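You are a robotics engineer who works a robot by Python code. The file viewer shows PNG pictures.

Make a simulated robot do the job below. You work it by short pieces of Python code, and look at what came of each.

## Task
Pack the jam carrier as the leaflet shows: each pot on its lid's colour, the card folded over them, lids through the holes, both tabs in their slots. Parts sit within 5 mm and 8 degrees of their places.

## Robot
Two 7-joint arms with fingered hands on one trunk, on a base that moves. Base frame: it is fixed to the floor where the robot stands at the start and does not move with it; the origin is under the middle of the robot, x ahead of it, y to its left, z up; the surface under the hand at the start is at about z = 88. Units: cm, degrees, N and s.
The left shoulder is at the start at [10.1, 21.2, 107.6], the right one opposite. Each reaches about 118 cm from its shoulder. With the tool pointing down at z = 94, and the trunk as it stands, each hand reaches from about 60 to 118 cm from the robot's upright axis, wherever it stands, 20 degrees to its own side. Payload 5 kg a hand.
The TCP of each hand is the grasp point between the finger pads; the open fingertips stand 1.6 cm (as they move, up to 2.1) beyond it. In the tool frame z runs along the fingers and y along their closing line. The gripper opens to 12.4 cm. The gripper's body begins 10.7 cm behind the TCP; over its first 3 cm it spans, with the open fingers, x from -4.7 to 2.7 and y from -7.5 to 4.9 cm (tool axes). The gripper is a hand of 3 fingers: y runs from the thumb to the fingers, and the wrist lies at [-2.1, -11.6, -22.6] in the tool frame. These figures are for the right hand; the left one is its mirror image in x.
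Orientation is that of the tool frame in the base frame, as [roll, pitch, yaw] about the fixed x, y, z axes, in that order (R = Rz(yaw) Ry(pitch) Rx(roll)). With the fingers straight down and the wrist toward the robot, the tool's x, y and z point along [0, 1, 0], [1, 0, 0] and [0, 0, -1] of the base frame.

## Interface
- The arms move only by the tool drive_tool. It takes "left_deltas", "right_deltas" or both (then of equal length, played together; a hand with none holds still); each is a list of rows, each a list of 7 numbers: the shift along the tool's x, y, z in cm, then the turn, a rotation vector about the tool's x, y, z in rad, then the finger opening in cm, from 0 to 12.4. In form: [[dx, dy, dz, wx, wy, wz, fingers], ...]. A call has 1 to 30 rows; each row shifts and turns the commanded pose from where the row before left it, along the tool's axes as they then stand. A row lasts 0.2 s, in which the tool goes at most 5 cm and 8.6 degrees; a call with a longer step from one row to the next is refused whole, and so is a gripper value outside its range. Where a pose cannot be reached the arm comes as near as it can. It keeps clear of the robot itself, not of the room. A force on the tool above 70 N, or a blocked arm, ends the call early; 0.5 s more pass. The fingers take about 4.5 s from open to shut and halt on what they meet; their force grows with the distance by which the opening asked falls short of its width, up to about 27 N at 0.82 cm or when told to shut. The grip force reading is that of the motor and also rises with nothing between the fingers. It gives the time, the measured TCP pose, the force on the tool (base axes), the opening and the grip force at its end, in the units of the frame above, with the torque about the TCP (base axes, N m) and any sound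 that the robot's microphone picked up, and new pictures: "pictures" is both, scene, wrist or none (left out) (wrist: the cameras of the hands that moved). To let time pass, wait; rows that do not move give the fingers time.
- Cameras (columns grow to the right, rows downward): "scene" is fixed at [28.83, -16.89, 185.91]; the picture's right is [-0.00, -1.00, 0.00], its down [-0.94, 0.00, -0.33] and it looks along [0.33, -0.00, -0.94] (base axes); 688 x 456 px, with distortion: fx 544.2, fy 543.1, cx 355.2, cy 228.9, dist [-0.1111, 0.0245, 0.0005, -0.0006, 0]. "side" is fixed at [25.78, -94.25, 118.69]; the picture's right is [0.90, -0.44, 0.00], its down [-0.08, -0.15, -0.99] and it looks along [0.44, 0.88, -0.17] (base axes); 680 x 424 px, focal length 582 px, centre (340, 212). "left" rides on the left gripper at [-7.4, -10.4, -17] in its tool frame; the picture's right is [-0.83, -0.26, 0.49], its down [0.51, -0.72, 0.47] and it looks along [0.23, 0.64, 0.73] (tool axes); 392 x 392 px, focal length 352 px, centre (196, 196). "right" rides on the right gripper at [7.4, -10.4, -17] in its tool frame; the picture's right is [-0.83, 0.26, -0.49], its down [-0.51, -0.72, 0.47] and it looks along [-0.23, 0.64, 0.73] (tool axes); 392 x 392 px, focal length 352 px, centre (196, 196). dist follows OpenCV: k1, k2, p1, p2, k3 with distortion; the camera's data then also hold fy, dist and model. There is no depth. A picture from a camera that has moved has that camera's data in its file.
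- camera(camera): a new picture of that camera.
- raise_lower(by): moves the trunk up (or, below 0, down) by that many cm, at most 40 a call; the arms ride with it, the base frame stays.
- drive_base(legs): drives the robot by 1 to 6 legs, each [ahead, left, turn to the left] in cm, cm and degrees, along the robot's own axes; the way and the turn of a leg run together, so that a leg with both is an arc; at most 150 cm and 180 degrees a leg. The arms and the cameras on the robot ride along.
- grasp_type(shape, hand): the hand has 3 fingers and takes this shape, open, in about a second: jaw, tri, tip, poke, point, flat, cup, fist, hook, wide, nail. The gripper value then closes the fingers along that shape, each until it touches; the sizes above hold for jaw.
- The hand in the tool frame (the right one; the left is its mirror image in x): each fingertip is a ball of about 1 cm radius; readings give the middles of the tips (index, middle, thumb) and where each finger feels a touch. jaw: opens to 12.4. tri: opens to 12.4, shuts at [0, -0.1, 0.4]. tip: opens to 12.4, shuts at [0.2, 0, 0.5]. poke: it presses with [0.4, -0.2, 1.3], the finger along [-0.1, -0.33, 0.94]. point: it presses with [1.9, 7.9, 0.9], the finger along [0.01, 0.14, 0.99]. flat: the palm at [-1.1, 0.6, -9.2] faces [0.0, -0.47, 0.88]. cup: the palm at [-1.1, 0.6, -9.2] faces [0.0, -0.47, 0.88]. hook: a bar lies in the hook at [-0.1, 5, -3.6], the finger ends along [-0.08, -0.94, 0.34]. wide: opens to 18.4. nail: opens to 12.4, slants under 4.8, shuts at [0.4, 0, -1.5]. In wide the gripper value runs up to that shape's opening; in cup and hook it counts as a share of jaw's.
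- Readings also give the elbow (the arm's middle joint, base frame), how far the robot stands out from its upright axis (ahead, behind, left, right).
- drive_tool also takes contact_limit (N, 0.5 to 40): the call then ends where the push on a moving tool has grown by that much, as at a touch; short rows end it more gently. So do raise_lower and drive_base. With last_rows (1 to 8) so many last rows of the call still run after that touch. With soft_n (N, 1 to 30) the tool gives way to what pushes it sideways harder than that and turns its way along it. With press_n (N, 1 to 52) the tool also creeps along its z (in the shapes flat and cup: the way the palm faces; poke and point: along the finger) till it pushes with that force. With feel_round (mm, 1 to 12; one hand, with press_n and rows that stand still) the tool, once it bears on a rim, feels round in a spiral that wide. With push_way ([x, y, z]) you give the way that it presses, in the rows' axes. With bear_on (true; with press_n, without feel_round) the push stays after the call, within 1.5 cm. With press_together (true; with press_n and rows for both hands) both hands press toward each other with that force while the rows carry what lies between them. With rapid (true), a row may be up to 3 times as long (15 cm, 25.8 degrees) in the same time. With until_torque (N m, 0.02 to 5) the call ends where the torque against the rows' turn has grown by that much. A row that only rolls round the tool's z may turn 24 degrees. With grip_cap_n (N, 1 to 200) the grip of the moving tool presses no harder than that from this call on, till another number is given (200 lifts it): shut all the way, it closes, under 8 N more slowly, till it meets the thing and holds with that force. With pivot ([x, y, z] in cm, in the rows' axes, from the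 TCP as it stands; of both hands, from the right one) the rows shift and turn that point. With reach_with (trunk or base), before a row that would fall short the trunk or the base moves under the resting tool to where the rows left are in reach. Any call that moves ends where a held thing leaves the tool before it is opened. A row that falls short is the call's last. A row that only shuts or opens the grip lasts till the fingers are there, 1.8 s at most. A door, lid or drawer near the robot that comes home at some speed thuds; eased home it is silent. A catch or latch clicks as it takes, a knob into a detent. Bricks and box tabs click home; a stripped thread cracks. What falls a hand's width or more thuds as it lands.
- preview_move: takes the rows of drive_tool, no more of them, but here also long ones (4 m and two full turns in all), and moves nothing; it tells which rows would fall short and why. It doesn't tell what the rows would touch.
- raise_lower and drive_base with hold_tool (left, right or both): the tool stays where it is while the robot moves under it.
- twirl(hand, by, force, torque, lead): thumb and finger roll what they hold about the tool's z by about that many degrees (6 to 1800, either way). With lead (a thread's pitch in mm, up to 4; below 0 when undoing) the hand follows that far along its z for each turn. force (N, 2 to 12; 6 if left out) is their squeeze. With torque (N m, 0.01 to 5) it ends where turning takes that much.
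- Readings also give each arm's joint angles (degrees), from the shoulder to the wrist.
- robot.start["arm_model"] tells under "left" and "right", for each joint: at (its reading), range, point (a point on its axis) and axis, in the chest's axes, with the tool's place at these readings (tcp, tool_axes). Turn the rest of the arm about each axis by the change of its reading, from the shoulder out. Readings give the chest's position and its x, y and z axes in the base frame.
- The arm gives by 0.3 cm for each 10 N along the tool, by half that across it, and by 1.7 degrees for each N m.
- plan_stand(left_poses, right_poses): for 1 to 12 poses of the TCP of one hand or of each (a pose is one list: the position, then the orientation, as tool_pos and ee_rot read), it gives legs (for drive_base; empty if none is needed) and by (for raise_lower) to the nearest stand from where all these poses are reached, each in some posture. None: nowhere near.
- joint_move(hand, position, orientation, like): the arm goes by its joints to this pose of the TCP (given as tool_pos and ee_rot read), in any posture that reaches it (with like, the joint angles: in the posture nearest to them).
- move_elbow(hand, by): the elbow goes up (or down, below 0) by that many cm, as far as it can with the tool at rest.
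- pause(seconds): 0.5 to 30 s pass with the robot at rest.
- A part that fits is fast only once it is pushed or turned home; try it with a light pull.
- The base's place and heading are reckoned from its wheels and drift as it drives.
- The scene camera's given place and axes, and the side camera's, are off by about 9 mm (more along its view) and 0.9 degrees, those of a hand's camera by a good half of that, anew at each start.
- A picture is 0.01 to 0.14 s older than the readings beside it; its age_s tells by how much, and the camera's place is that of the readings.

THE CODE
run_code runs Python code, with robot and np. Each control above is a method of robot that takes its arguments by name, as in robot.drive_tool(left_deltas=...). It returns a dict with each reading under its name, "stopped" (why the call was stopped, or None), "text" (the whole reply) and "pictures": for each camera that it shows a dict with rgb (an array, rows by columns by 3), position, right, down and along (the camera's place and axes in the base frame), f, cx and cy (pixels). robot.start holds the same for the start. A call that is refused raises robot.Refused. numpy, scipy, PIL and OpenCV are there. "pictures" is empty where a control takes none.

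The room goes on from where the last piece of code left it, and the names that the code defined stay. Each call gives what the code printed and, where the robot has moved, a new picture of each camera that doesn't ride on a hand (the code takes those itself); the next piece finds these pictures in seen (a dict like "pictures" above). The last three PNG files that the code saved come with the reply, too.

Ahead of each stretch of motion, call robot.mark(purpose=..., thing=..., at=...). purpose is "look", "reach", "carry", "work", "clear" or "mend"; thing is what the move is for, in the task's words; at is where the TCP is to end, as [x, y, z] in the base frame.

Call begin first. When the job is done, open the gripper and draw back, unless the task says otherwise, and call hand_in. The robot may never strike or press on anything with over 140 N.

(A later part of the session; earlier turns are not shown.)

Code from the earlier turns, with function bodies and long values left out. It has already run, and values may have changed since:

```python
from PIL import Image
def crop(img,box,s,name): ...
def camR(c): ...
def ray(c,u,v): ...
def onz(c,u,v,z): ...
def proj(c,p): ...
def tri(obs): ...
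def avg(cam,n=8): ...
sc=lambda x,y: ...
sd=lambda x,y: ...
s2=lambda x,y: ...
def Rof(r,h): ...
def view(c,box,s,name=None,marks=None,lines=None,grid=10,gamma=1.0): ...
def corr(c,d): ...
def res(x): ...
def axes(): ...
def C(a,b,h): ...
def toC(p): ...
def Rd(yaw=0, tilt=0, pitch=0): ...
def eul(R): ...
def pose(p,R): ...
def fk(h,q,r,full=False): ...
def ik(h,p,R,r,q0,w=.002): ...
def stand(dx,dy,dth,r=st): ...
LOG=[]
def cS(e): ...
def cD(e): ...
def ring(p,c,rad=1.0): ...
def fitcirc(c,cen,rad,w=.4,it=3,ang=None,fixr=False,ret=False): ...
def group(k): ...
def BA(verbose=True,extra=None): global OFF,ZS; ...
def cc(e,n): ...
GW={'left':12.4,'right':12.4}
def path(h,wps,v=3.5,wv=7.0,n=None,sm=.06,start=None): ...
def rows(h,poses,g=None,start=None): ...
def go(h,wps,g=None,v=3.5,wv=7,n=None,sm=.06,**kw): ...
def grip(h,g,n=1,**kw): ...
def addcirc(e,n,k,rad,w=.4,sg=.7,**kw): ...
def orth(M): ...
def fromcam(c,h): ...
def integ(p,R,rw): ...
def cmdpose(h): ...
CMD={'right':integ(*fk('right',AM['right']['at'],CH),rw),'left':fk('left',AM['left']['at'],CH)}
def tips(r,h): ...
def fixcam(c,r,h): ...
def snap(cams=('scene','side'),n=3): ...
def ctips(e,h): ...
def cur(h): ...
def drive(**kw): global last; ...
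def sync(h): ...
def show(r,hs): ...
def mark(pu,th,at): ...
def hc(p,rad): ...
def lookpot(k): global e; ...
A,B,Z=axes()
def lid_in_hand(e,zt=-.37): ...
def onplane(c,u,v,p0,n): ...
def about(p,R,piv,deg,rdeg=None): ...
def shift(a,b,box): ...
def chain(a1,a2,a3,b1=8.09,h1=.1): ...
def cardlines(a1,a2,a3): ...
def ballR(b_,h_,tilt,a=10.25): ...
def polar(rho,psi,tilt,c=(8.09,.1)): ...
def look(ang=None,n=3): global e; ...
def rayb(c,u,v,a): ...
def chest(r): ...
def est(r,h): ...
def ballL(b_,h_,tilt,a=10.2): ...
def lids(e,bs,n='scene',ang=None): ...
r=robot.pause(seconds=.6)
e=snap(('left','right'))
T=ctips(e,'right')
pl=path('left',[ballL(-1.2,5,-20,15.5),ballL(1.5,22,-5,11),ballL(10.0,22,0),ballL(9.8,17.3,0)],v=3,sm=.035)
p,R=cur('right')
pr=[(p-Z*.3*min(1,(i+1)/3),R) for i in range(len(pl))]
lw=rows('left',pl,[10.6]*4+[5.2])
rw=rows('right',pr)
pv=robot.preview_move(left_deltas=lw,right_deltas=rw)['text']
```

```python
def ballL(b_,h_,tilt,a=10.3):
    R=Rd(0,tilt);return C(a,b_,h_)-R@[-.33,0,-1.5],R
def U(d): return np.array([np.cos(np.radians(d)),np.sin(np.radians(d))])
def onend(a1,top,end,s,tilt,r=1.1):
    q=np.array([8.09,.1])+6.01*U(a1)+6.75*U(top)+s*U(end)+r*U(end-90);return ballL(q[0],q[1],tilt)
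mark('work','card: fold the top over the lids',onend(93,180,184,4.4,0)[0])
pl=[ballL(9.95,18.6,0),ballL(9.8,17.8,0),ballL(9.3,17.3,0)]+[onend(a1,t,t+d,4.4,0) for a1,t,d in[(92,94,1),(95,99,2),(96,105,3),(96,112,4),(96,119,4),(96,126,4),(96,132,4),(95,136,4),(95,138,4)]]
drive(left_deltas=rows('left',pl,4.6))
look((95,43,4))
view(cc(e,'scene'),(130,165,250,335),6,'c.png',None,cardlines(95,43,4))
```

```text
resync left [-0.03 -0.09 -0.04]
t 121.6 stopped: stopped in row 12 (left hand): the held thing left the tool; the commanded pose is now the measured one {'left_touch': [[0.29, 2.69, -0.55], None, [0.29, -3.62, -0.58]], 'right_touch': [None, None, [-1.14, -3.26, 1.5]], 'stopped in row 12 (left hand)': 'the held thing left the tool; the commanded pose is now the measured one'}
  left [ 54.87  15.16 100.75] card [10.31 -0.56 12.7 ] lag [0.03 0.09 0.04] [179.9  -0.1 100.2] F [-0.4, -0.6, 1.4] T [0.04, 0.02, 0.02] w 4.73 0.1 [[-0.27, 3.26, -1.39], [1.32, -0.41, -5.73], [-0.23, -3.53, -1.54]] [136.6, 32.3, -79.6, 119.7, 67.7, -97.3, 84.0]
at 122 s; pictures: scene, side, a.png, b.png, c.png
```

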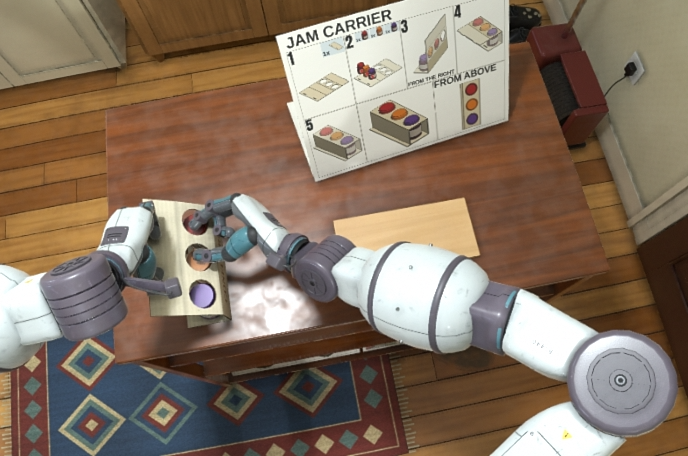

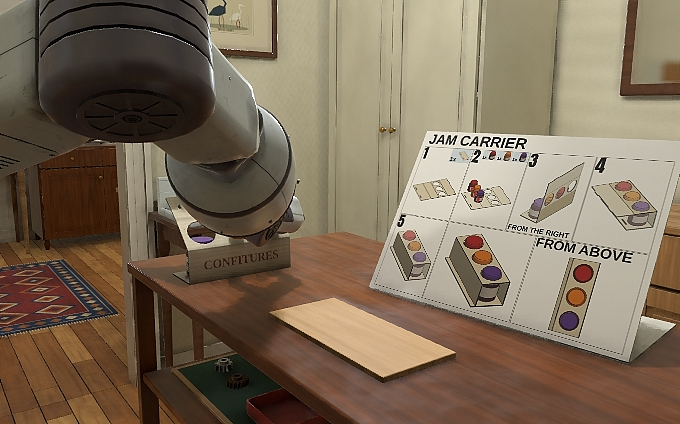

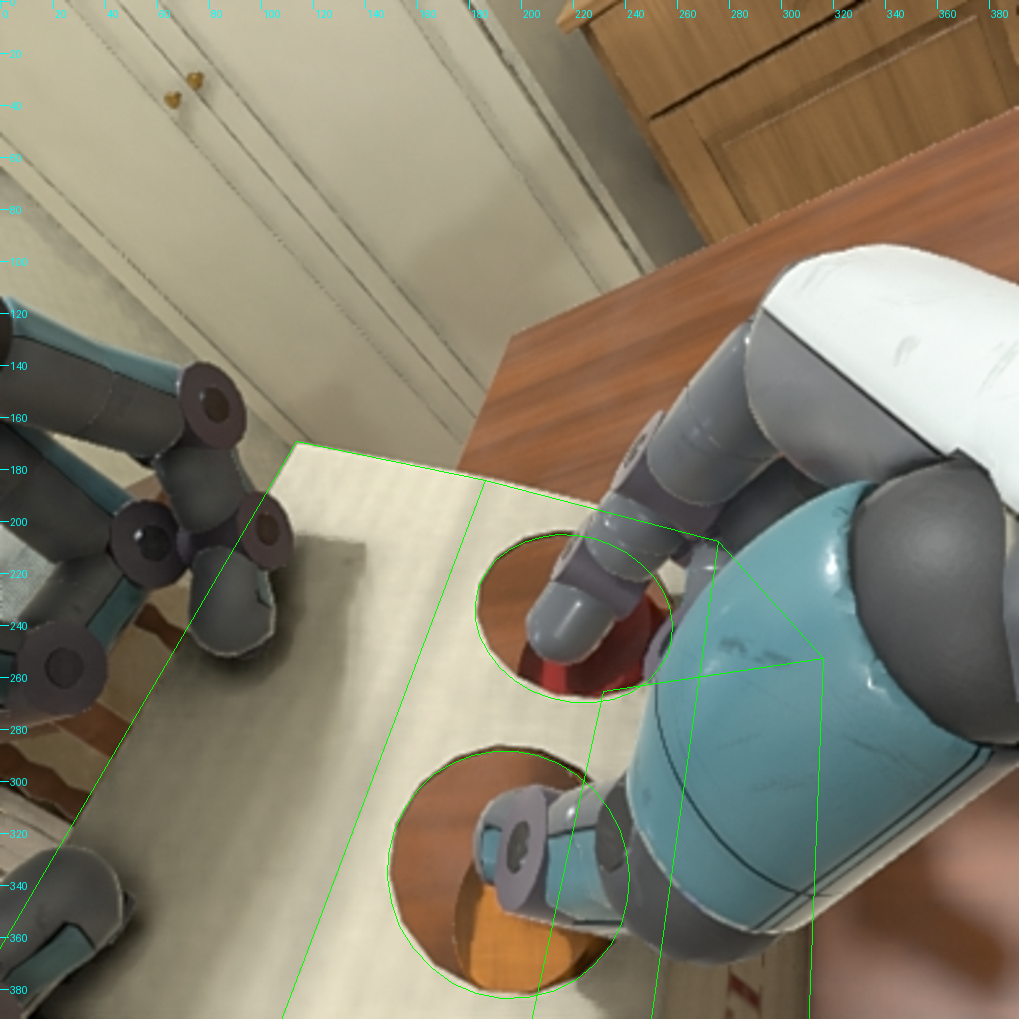

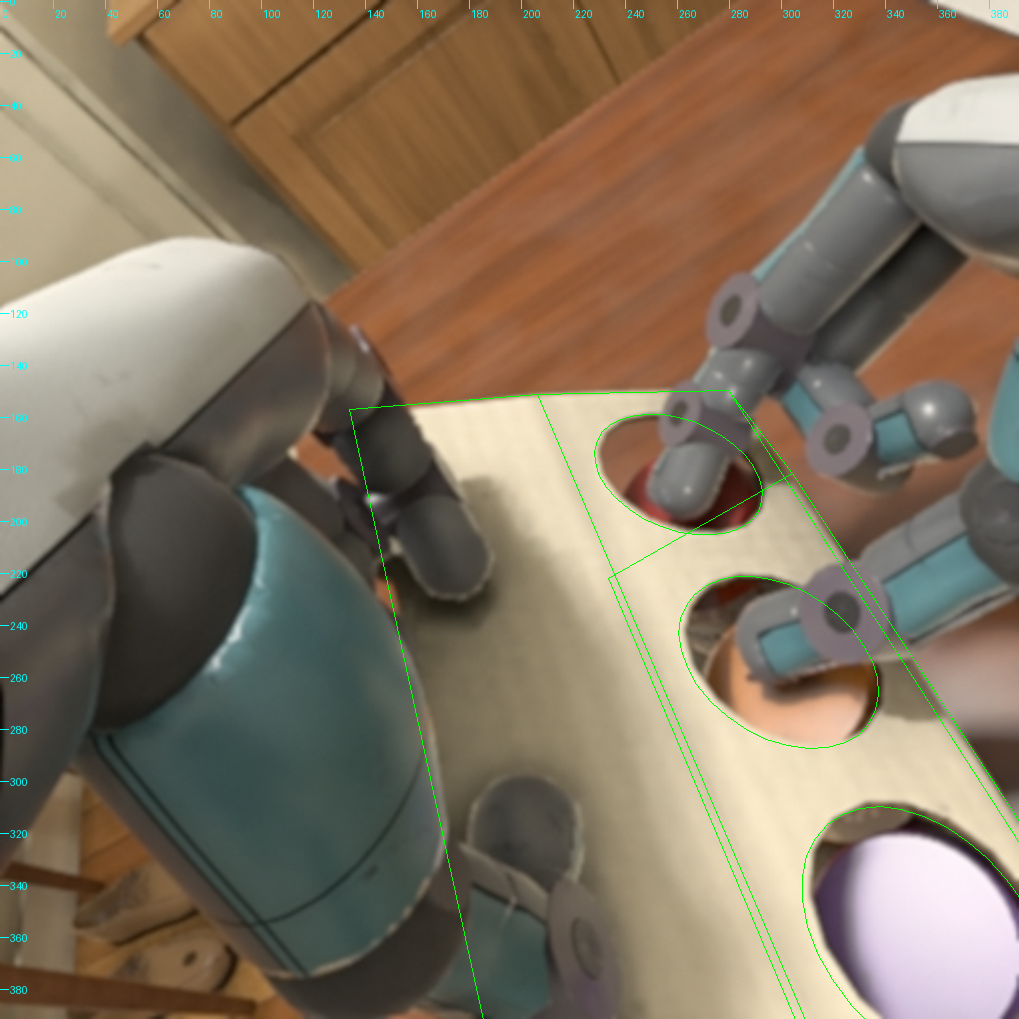

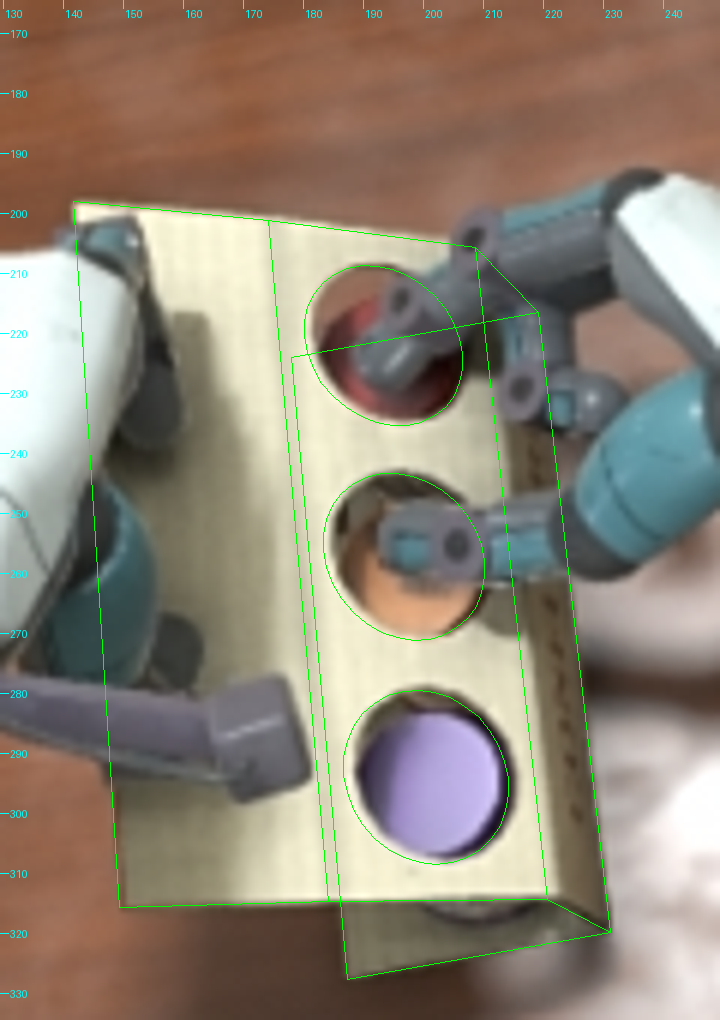

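```python
CMD['left']=cmdpose('left')[:2]
pl=[onend(a1,t,t+4,s,tl_) for a1,t,s,tl_ in[(93.3,141,4.45,-1),(93,146,4.38,-3),(92.5,152,4.3,-6),(92,158,4.24,-9),(91.5,164,4.18,-12),(91,170,4.12,-15),(91,175,4.05,-18),(91,178,4.0,-19.5),(91,180,4.0,-20)]]
drive(left_deltas=rows('left',pl,4.6))
r=robot.pause(seconds=1);last=r;show(r,['left','right'])
look((91,89,4))
view(cc(e,'scene'),(130,165,250,335),6,'c.png',None,cardlines(91,89,4))
```

```text
resync left [-0.03  0.02 -0.11]
t 124.0 stopped: None {'left_touch': [[0.3, 2.64, -0.63], None, None], 'right_touch': [None, None, [-0.82, -3.07, 1.6]]}
  left [54.4  17.24 93.48] card [10.21 -2.69  5.43] lag [-0.07  0.02  0.14] [180.   19.9 100. ] F [0.4, 0.6, 1.4] T [0.05, -0.01, 0.02] w 4.52 0.0 [[-0.35, 3.39, -1.58], [1.32, -0.41, -5.73], [-0.3, -3.45, -1.62]] [123.0, 45.3, -76.4, 127.4, 59.6, -77.9, 89.6]
t 125.0 stopped: None {'left_mean force': [0.22, 0.42, 1.17], 'left_touch': [[0.34, 2.68, -0.58], None, [0.29, -2.49, -0.6]], 'right_mean force': [-0.9, 0.59, 3.74], 'right_touch': [None, None, [-0.78, -2.9, 1.48]]}
  left [54.4  17.23 93.48] card [10.21 -2.68  5.43] lag [-0.07  0.01  0.13] [-180.    19.9  100.1] F [-0.1, 0.0, 1.4] T [0.01, 0.01, -0.02] w 4.56 0.1 [[-0.35, 3.39, -1.58], [1.32, -0.41, -5.73], [-0.28, -3.35, -1.66]] [123.0, 45.3, -76.4, 127.4, 59.6, -77.9, 89.7]
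  right [59.15  9.7  96.3 ] card [13.57  5.56  8.25] lag [0.06 0.1  0.75] [-178.4  -66.6   98.6] F [-0.9, 0.3, 2.4] T [0.03, 0.1, -0.02] w 3.23 0.0 [[0.06, 2.55, 0.56], [-1.26, -0.4, -5.72], [-0.03, -2.66, 0.25]] [-14.8, 122.9, 37.5, 123.7, 129.2, 8.4, 45.7]
at 125 s; pictures: scene, side, a.png, b.png, c.png
```

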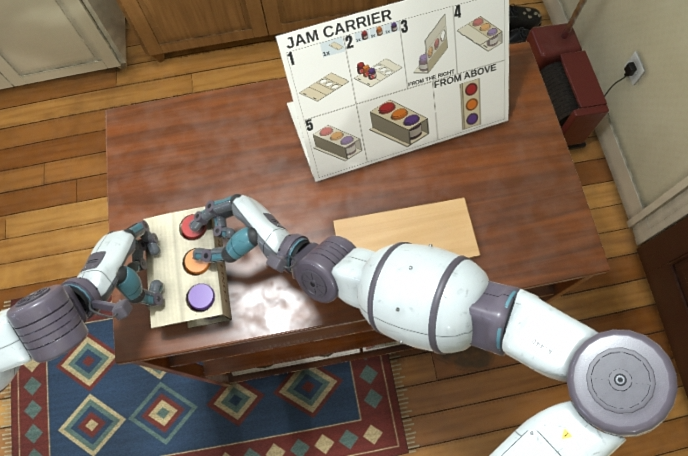

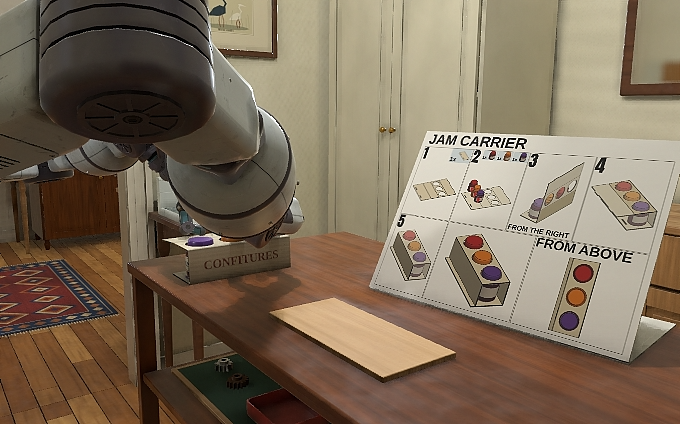

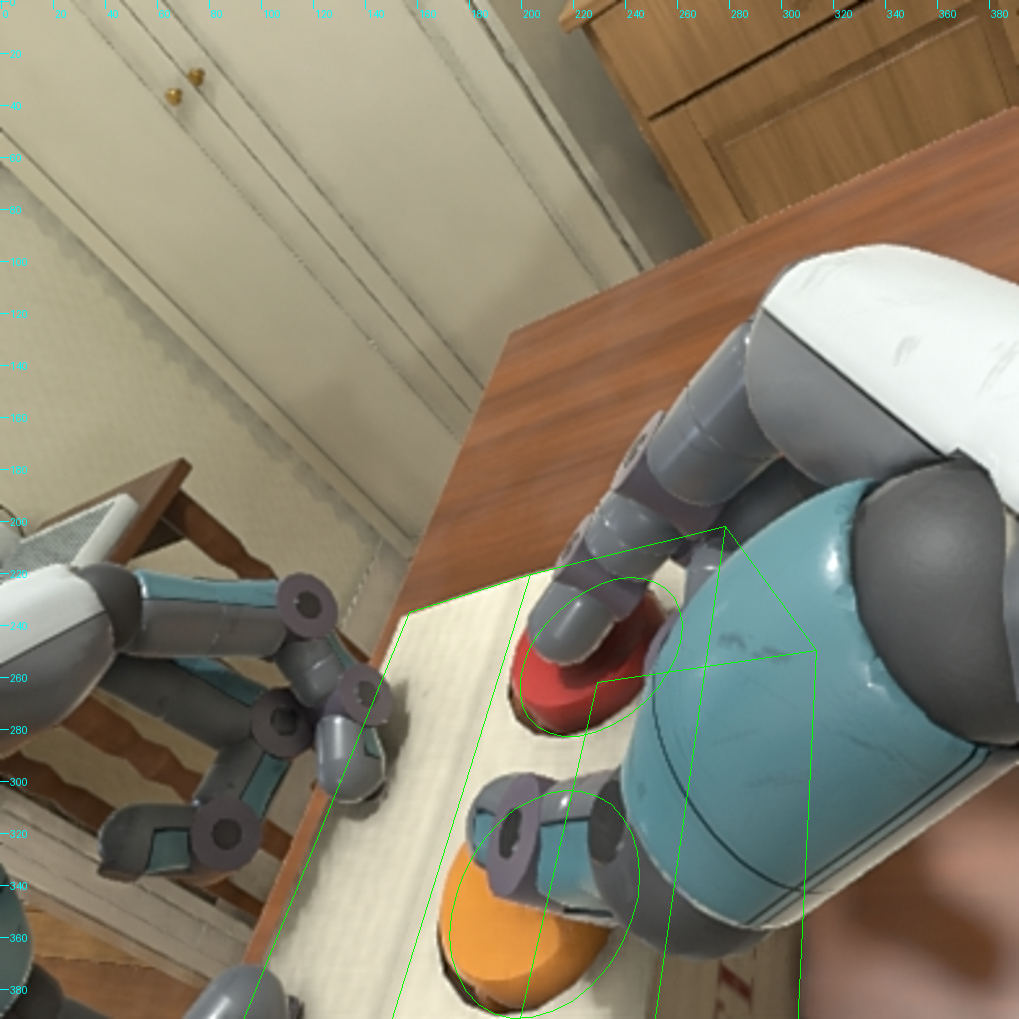

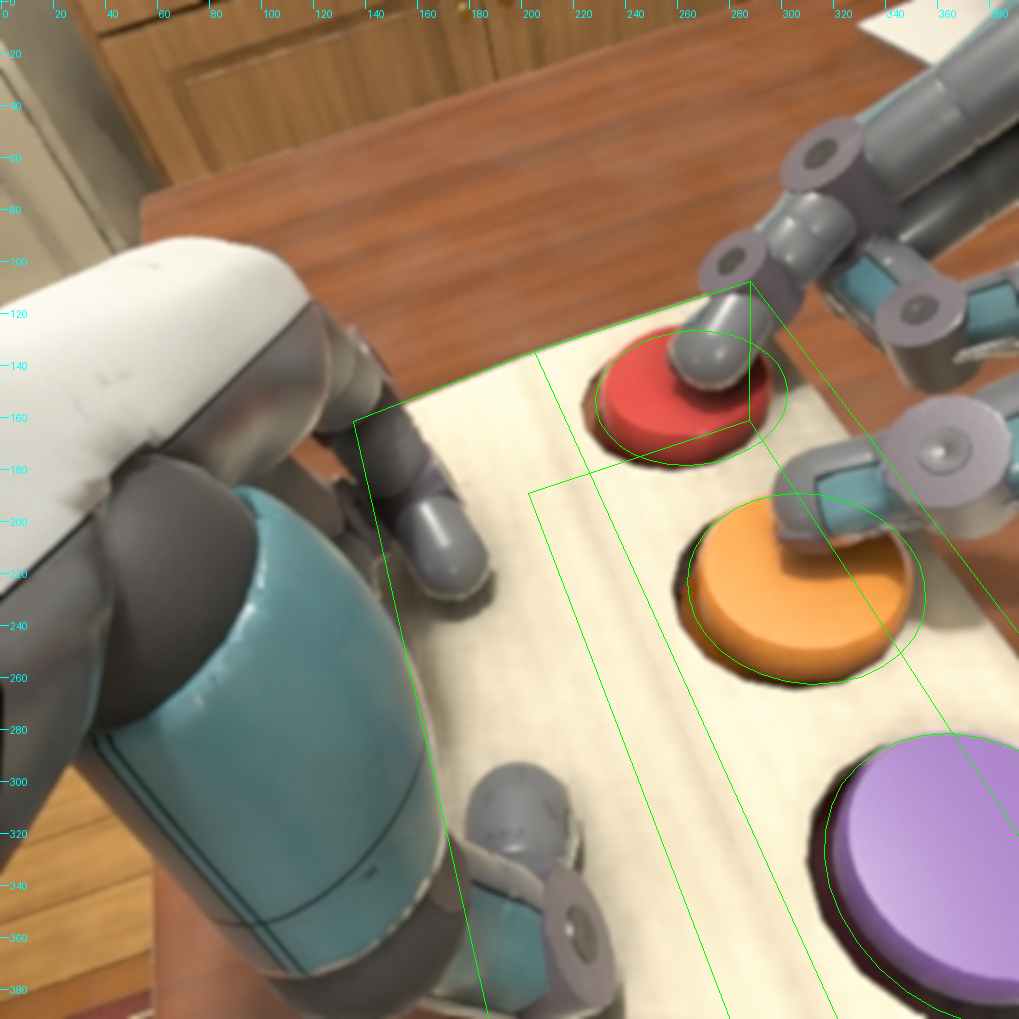

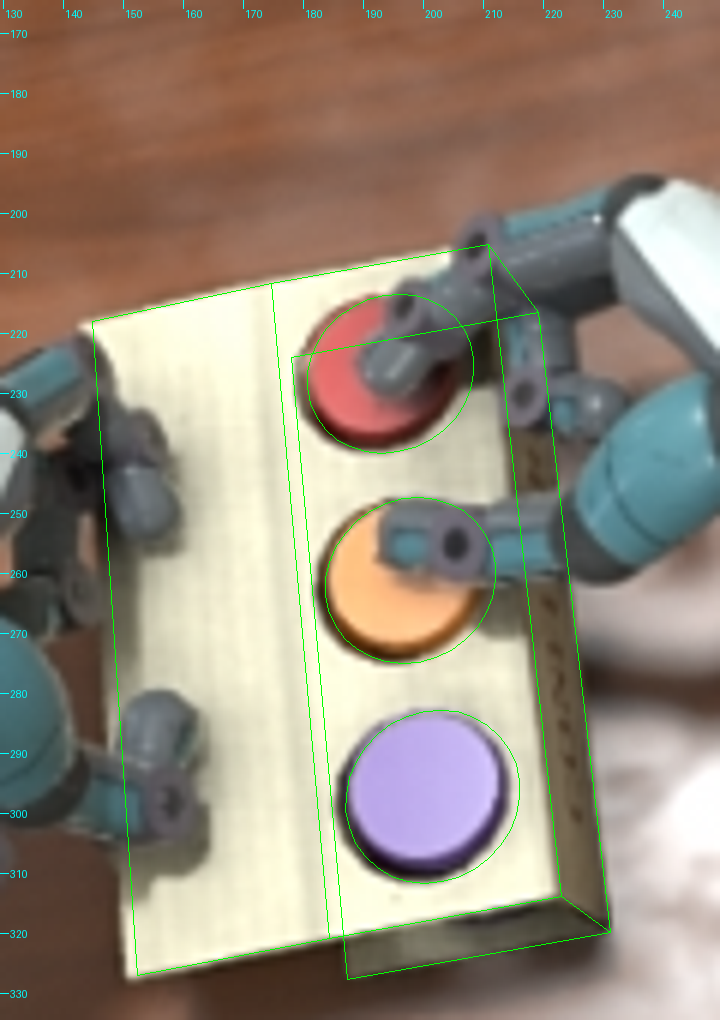

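```python
p,R=cur('right');mark('work','orange pot: hold it down',p)
grip('right',GW['right'],n=5,press_n=9,bear_on=True,push_way=[float(v) for v in R.T@-Z])
mark('work','card: fold the end panel down',onend(90,178,268,3.6,0)[0])
pl=[onend(a1,t,en,s,tl_,1.2) for a1,t,en,s,tl_ in[(94,181,186,3.8,-18),(94,183,191,3.8,-13),(94,185,198,3.8,-7),(94,186,205,3.8,-1),(94,186,211,3.8,4),(94,186,215,3.8,8),(94,186,217,3.8,10)]]
lw=rows('left',pl,4.6);pv=robot.preview_move(left_deltas=lw)['text'];print(pv);assert 'every row' in pv
drive(left_deltas=lw)
r=robot.pause(seconds=1);last=r;show(r,['left','right'])
look((94,92,31))
im=np.hstack([view(cc(e,'scene'),(140,255,240,335),7,None,None,cardlines(94,92,31)),view(cc(e,'side'),(150,225,230,295),8,None,None,cardlines(94,92,31),gamma=.7)]);Image.fromarray(im).save('c.png')
```

```text
resync right [ 0.06 -0.02 -0.39]
t 126.5 stopped: None {'left_mean force': [0.23, 0.35, 0.97], 'left_touch': [[0.29, 2.72, -0.45], None, None], 'right_mean force': [-0.21, -0.73, 6.93], 'right_still pressing with': 9, 'right_touch': [[-0.69, 2.75, 1.45], None, [-0.62, -2.95, 1.6]]}
  right [59.22  9.72 96.22] card [13.64  5.56  8.17] lag [-0.06  0.02  0.39] [-178.9  -66.8   99.1] F [0.0, 0.8, 9.0] T [0.12, 0.09, 0.01] w 3.13 0.2 [[0.06, 2.55, 0.56], [-1.26, -0.4, -5.72], [0.21, -2.75, 0.41]] [-15.4, 122.7, 38.0, 123.6, 128.8, 8.5, 45.8]
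every row is in reach
left fingertips at the last pose, as now bent (base frame): [[57.6, 18.0, 92.2], [54.0, 18.2, 96.6], [51.2, 16.8, 92.3]]
  resync left [0.02 0.02 0.08]
t 128.6 stopped: None {'left_touch': [[-0.83, 2.8, -0.38], None, None], 'right_still pressing with': 9, 'right_touch': [[-0.62, 2.88, 1.55], None, [-0.73, -2.89, 1.55]]}
  left [54.5  18.05 91.05] card [10.44 -3.47  3.  ] lag [0.1  0.09 0.28] [179.7 -10.  100.1] F [0.8, 1.0, 5.7] T [-0.07, -0.17, 0.0] w 4.57 0.1 [[-0.28, 3.35, -1.48], [1.32, -0.41, -5.73], [-0.31, -3.37, -1.68]] [132.3, 32.1, -87.6, 122.1, 58.9, -99.8, 83.0]
t 129.6 stopped: None {'left_mean force': [-1.14, 0.97, 5.18], 'left_touch': [[-0.82, 2.67, -0.43], None, None], 'right_mean force': [0.53, -0.14, 8.95], 'right_still pressing with': 9, 'right_touch': [None, None, [-0.71, -3.0, 1.58]]}
  left [54.45 18.05 90.99] card [10.4  -3.48  2.94] lag [0.06 0.09 0.22] [179.7 -10.2 100.2] F [-1.2, 1.3, 5.3] T [0.0, -0.14, 0.05] w 4.65 0.1 [[-0.28, 3.35, -1.48], [1.32, -0.41, -5.73], [-0.31, -3.37, -1.68]] [132.3, 32.0, -87.7, 122.1, 58.9, -100.0, 83.0]
  right [59.21  9.7  96.26] card [13.63  5.57  8.21] lag [-0.08  0.01  0.44] [-178.3  -66.8   98.4] F [0.0, -0.6, 9.1] T [0.03, 0.28, 0.0] w 3.45 0.0 [[0.01, 2.72, 0.51], [-1.26, -0.4, -5.72], [0.1, -2.67, 0.39]] [-15.2, 122.7, 37.9, 123.6, 129.0, 8.3, 45.9]
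at 130 s; pictures: scene, side, a.png, b.png, c.png
```

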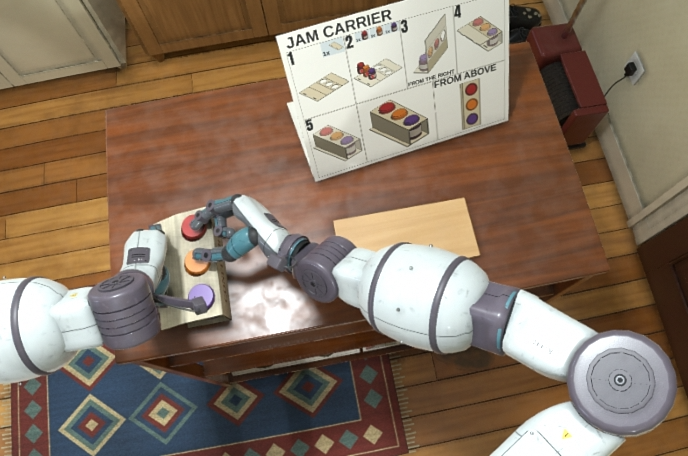

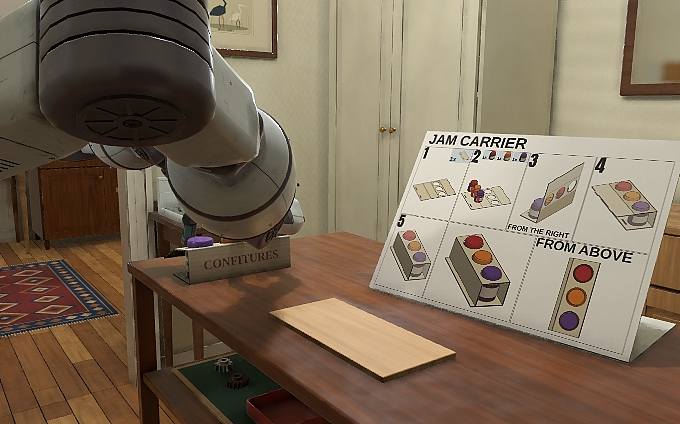

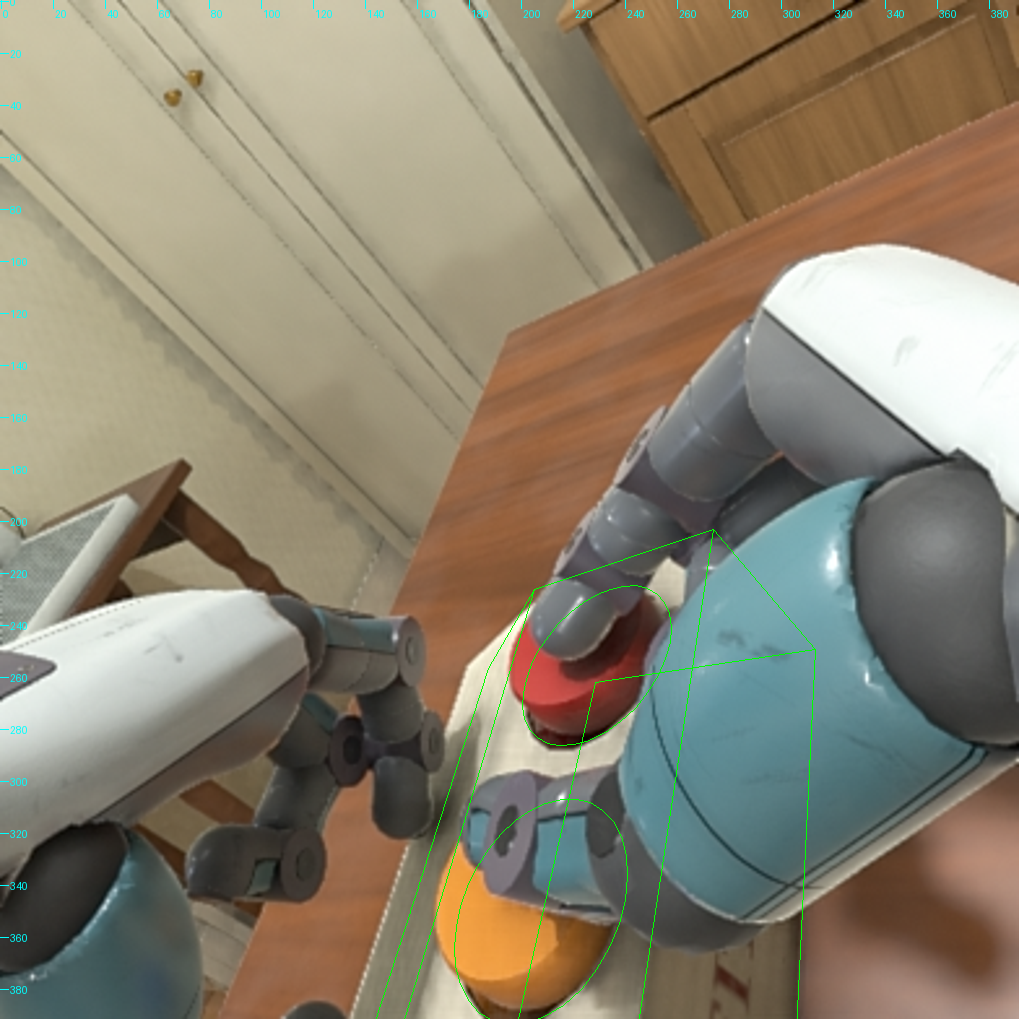

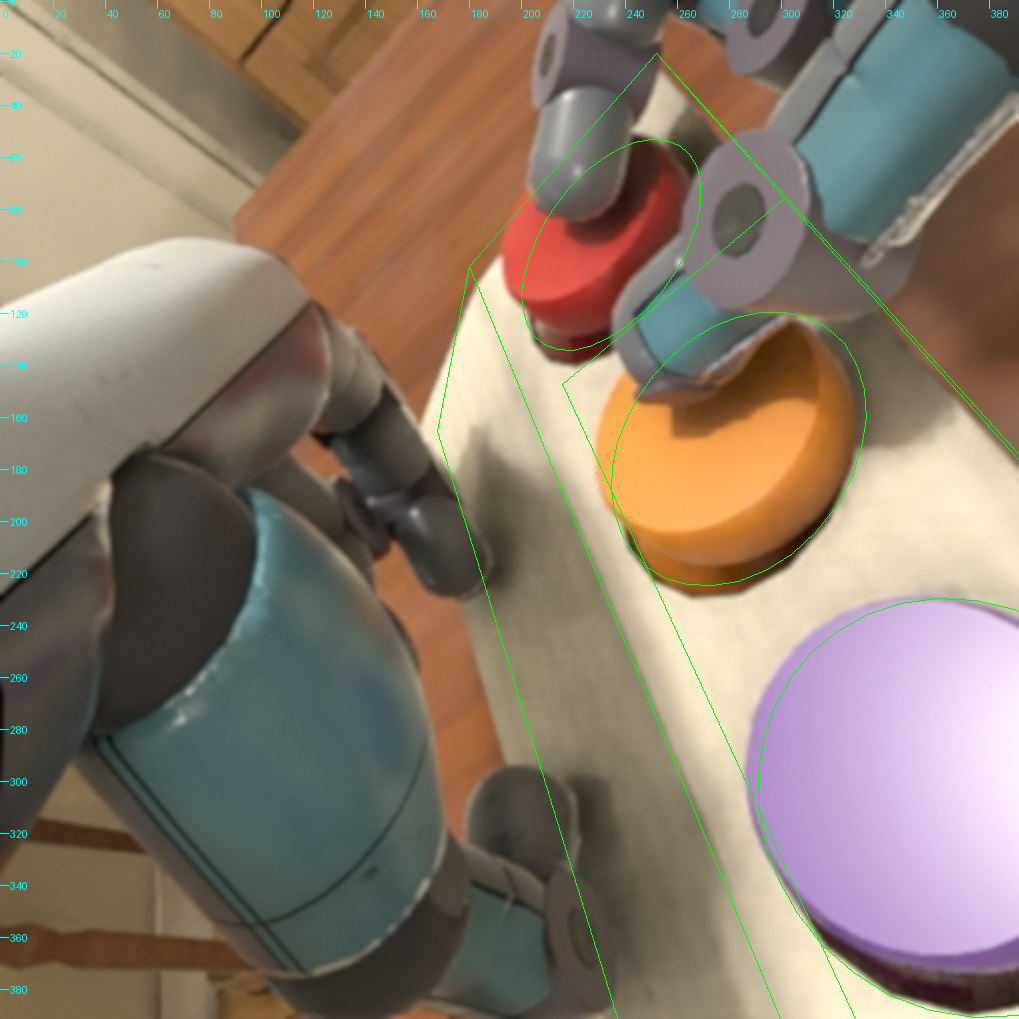

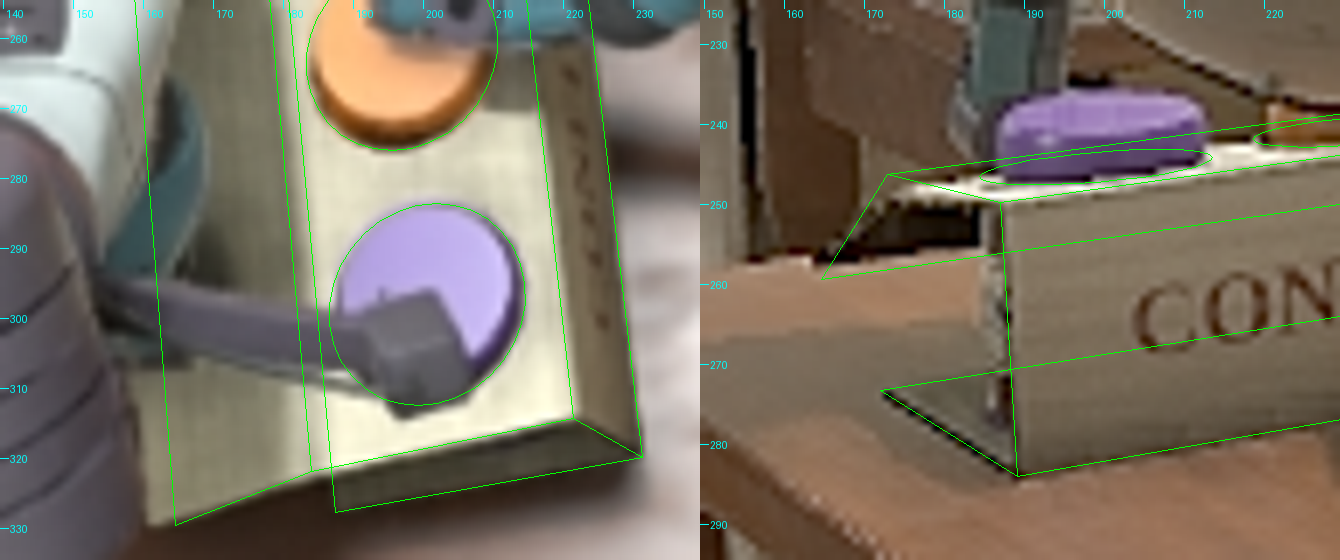

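```python
seq=[(94,189,214,4.05,10,1.2),(94,189,219,3.95,10,1.2),(93,189,225,3.85,10,1.15),(92,188.5,230,3.75,10,1.12),(91,185.6,235,3.66,10,1.1),(90,183,240,3.58,10,1.1),(90,181.3,244,3.5,9,1.1),(90,180.2,247,3.48,8,1.1),(90,180,248,3.48,8,1.1)]
pl=[onend(*q) for q in seq]
drive(left_deltas=rows('left',pl,4.6))
r=robot.pause(seconds=1);last=r;show(r,['left','right'])
def look2(ang):
    look(ang)
    im=np.hstack([view(cc(e,'scene'),(140,255,240,335),7,None,None,cardlines(*ang)),view(cc(e,'side'),(150,225,230,295),8,None,None,cardlines(*ang)[:1],gamma=.7)]);Image.fromarray(im).save('c.png')
look2((90,90,68))
```

```text
t 131.8 stopped: None {'left_touch': [[-0.82, 2.86, -0.5], None, [-0.88, -2.62, -0.67]], 'right_still pressing with': 9, 'right_touch': [None, None, [-0.73, -2.97, 1.51]]}
  left [54.68 16.39 90.01] card [10.33 -1.8   1.96] lag [-0.02  0.28  0.1 ] [179.8  -8.2 100.4] F [-1.0, 10.2, 2.2] T [-0.05, 0.01, -0.03] w 4.64 0.0 [[-0.28, 3.35, -1.48], [1.32, -0.41, -5.73], [-0.23, -3.35, -1.73]] [130.6, 30.8, -87.1, 121.7, 57.8, -99.4, 84.8]
t 132.8 stopped: None {'left_mean force': [-0.51, 7.89, 3.42], 'left_touch': [[-0.87, 2.8, -0.53], None, [-1.01, -2.7, -0.58]], 'right_mean force': [0.3, -2.26, 9.5], 'right_still pressing with': 9, 'right_touch': [None, None, [-0.71, -2.96, 1.57]]}
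  left [54.71 16.31 90.1 ] card [10.35 -1.72  2.05] lag [0.01 0.2  0.19] [179.9  -8.1 100.2] F [-0.2, 8.9, 4.4] T [-0.09, 0.04, -0.19] w 4.46 0.1 [[-0.28, 3.25, -1.49], [1.32, -0.41, -5.73], [-0.13, -3.4, -1.71]] [130.6, 30.8, -87.0, 121.6, 57.9, -99.2, 84.6]
  right [59.16  9.68 96.28] card [13.58  5.58  8.23] lag [-0.12 -0.01  0.45] [-178.1  -66.7   98.4] F [0.9, -2.0, 9.6] T [0.07, 0.29, 0.07] w 3.42 0.1 [[0.1, 2.56, 0.51], [-1.26, -0.4, -5.72], [0.11, -2.76, 0.44]] [-15.2, 122.6, 38.0, 123.6, 128.9, 8.0, 46.0]
at 133 s; pictures: scene, side, a.png, b.png, c.png
```

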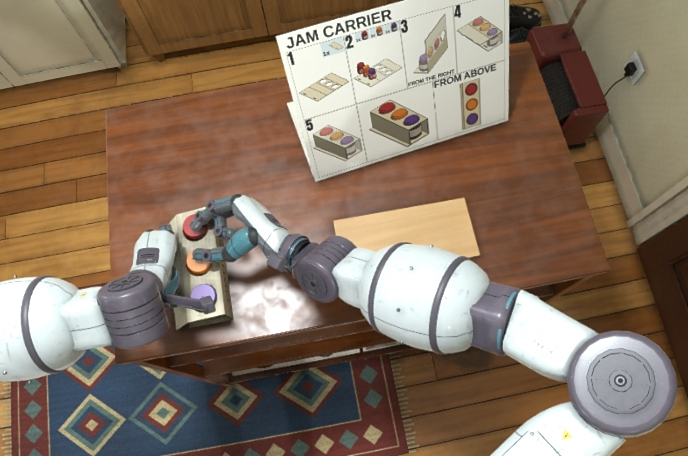

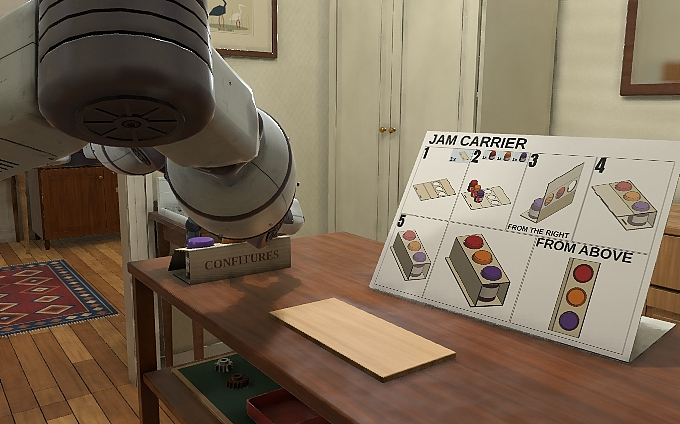

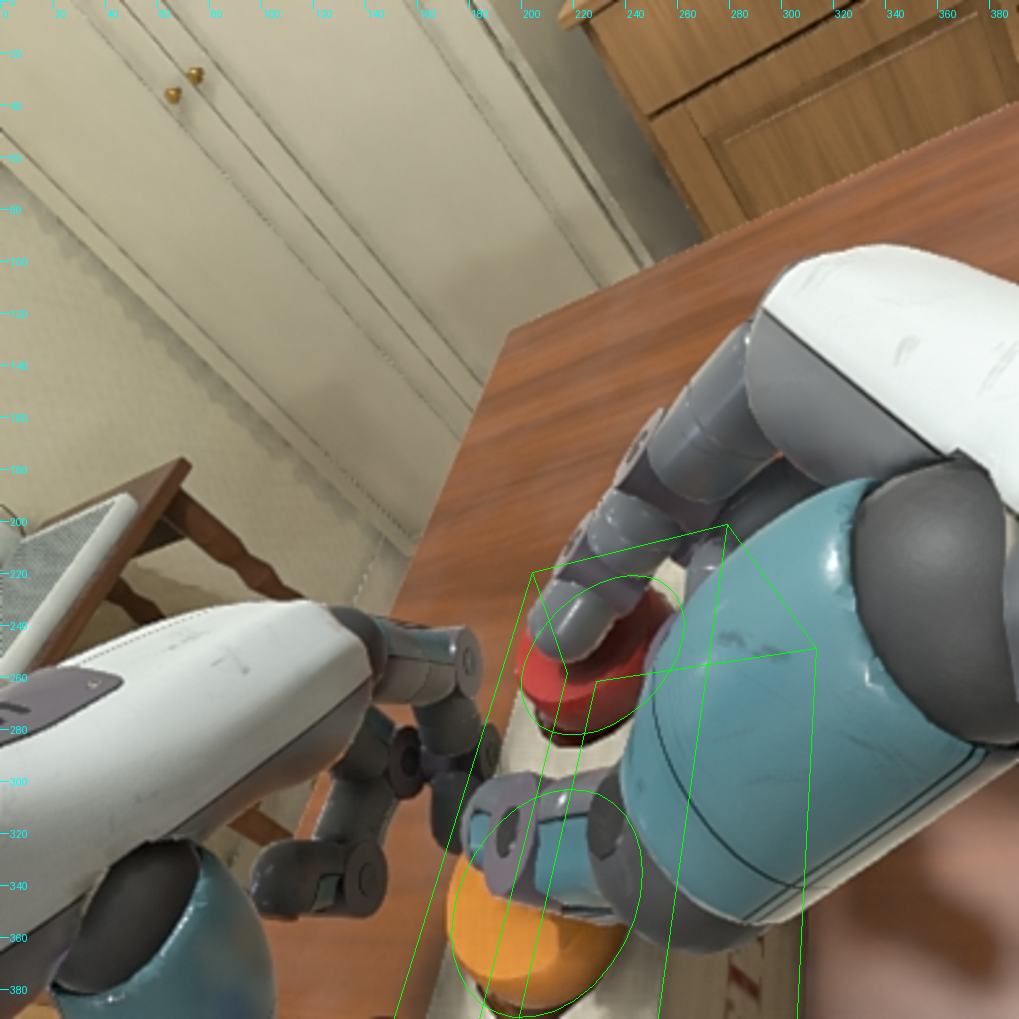

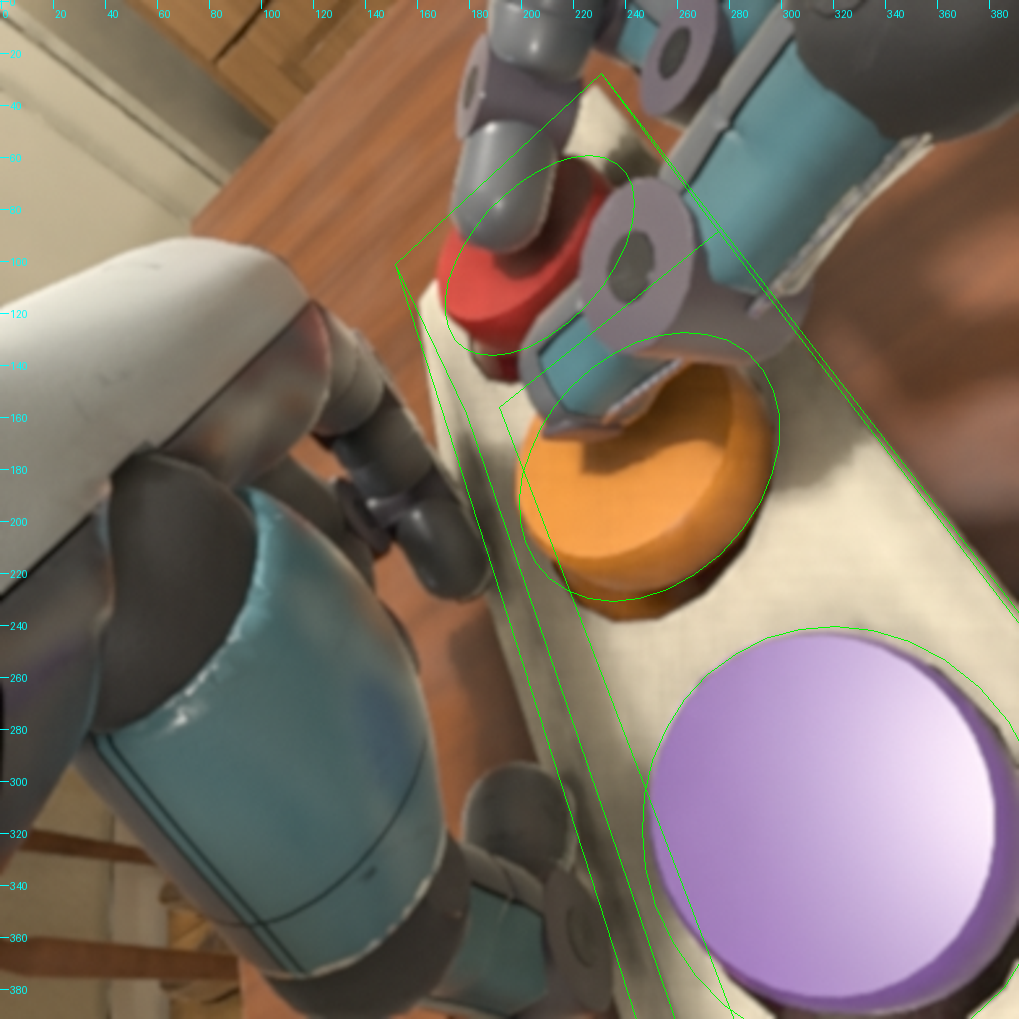

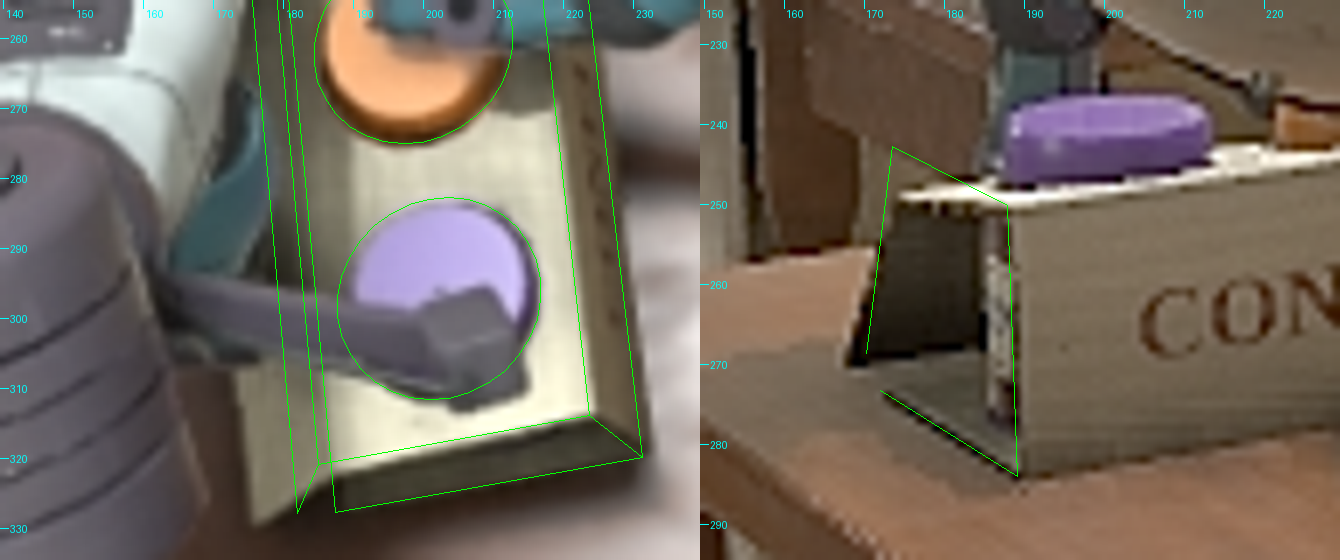

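```python
e=snap(('scene','side','left','right'),8)
def edgefit(cams,params,free,segs,w=2.5,it=3):
    pass
cs=cc(e,'scene');cd=cc(e,'side')
view(cs,(160,295,245,340),14,'a.png',None,None,grid=5,gamma=.7)
view(cd,(158,235,205,292),18,'b.png',None,None,grid=5,gamma=.6)
view(cs,(160,195,245,240),14,'c.png',None,None,grid=5,gamma=.7)
xprev=[x for x in LOG if abs(x['r']['clock']-129.6)<.1][0]
print(shift(xprev['side']['rgb'],e['side']['rgb'],(180,276,200,290)),shift(xprev['side']['rgb'],e['side']['rgb'],(280,260,296,273)),shift(xprev['scene']['rgb'],e['scene']['rgb'],(226,312,237,325)))
print(proj(cd,[C(0,8.2,0),C(0,9.2,0),C(1,8.2,0),C(20.4,8.2,0),C(20.4,9.2,0)]),proj(cs,[C(0,8.2,0),C(0,9.2,0),C(1,8.2,0)]))
```

```text
[0.42 0.31] [0.33 0.1 ] [ 1.48 -0.31]
[[189.44 284.72]
 [191.71 286.14]
 [194.94 283.75]
 [290.32 267.  ]
 [293.05 268.15]] [[232.   319.86]
 [237.42 318.88]
 [231.34 314.51]]
at 133 s; pictures: a.png, b.png, c.png
```

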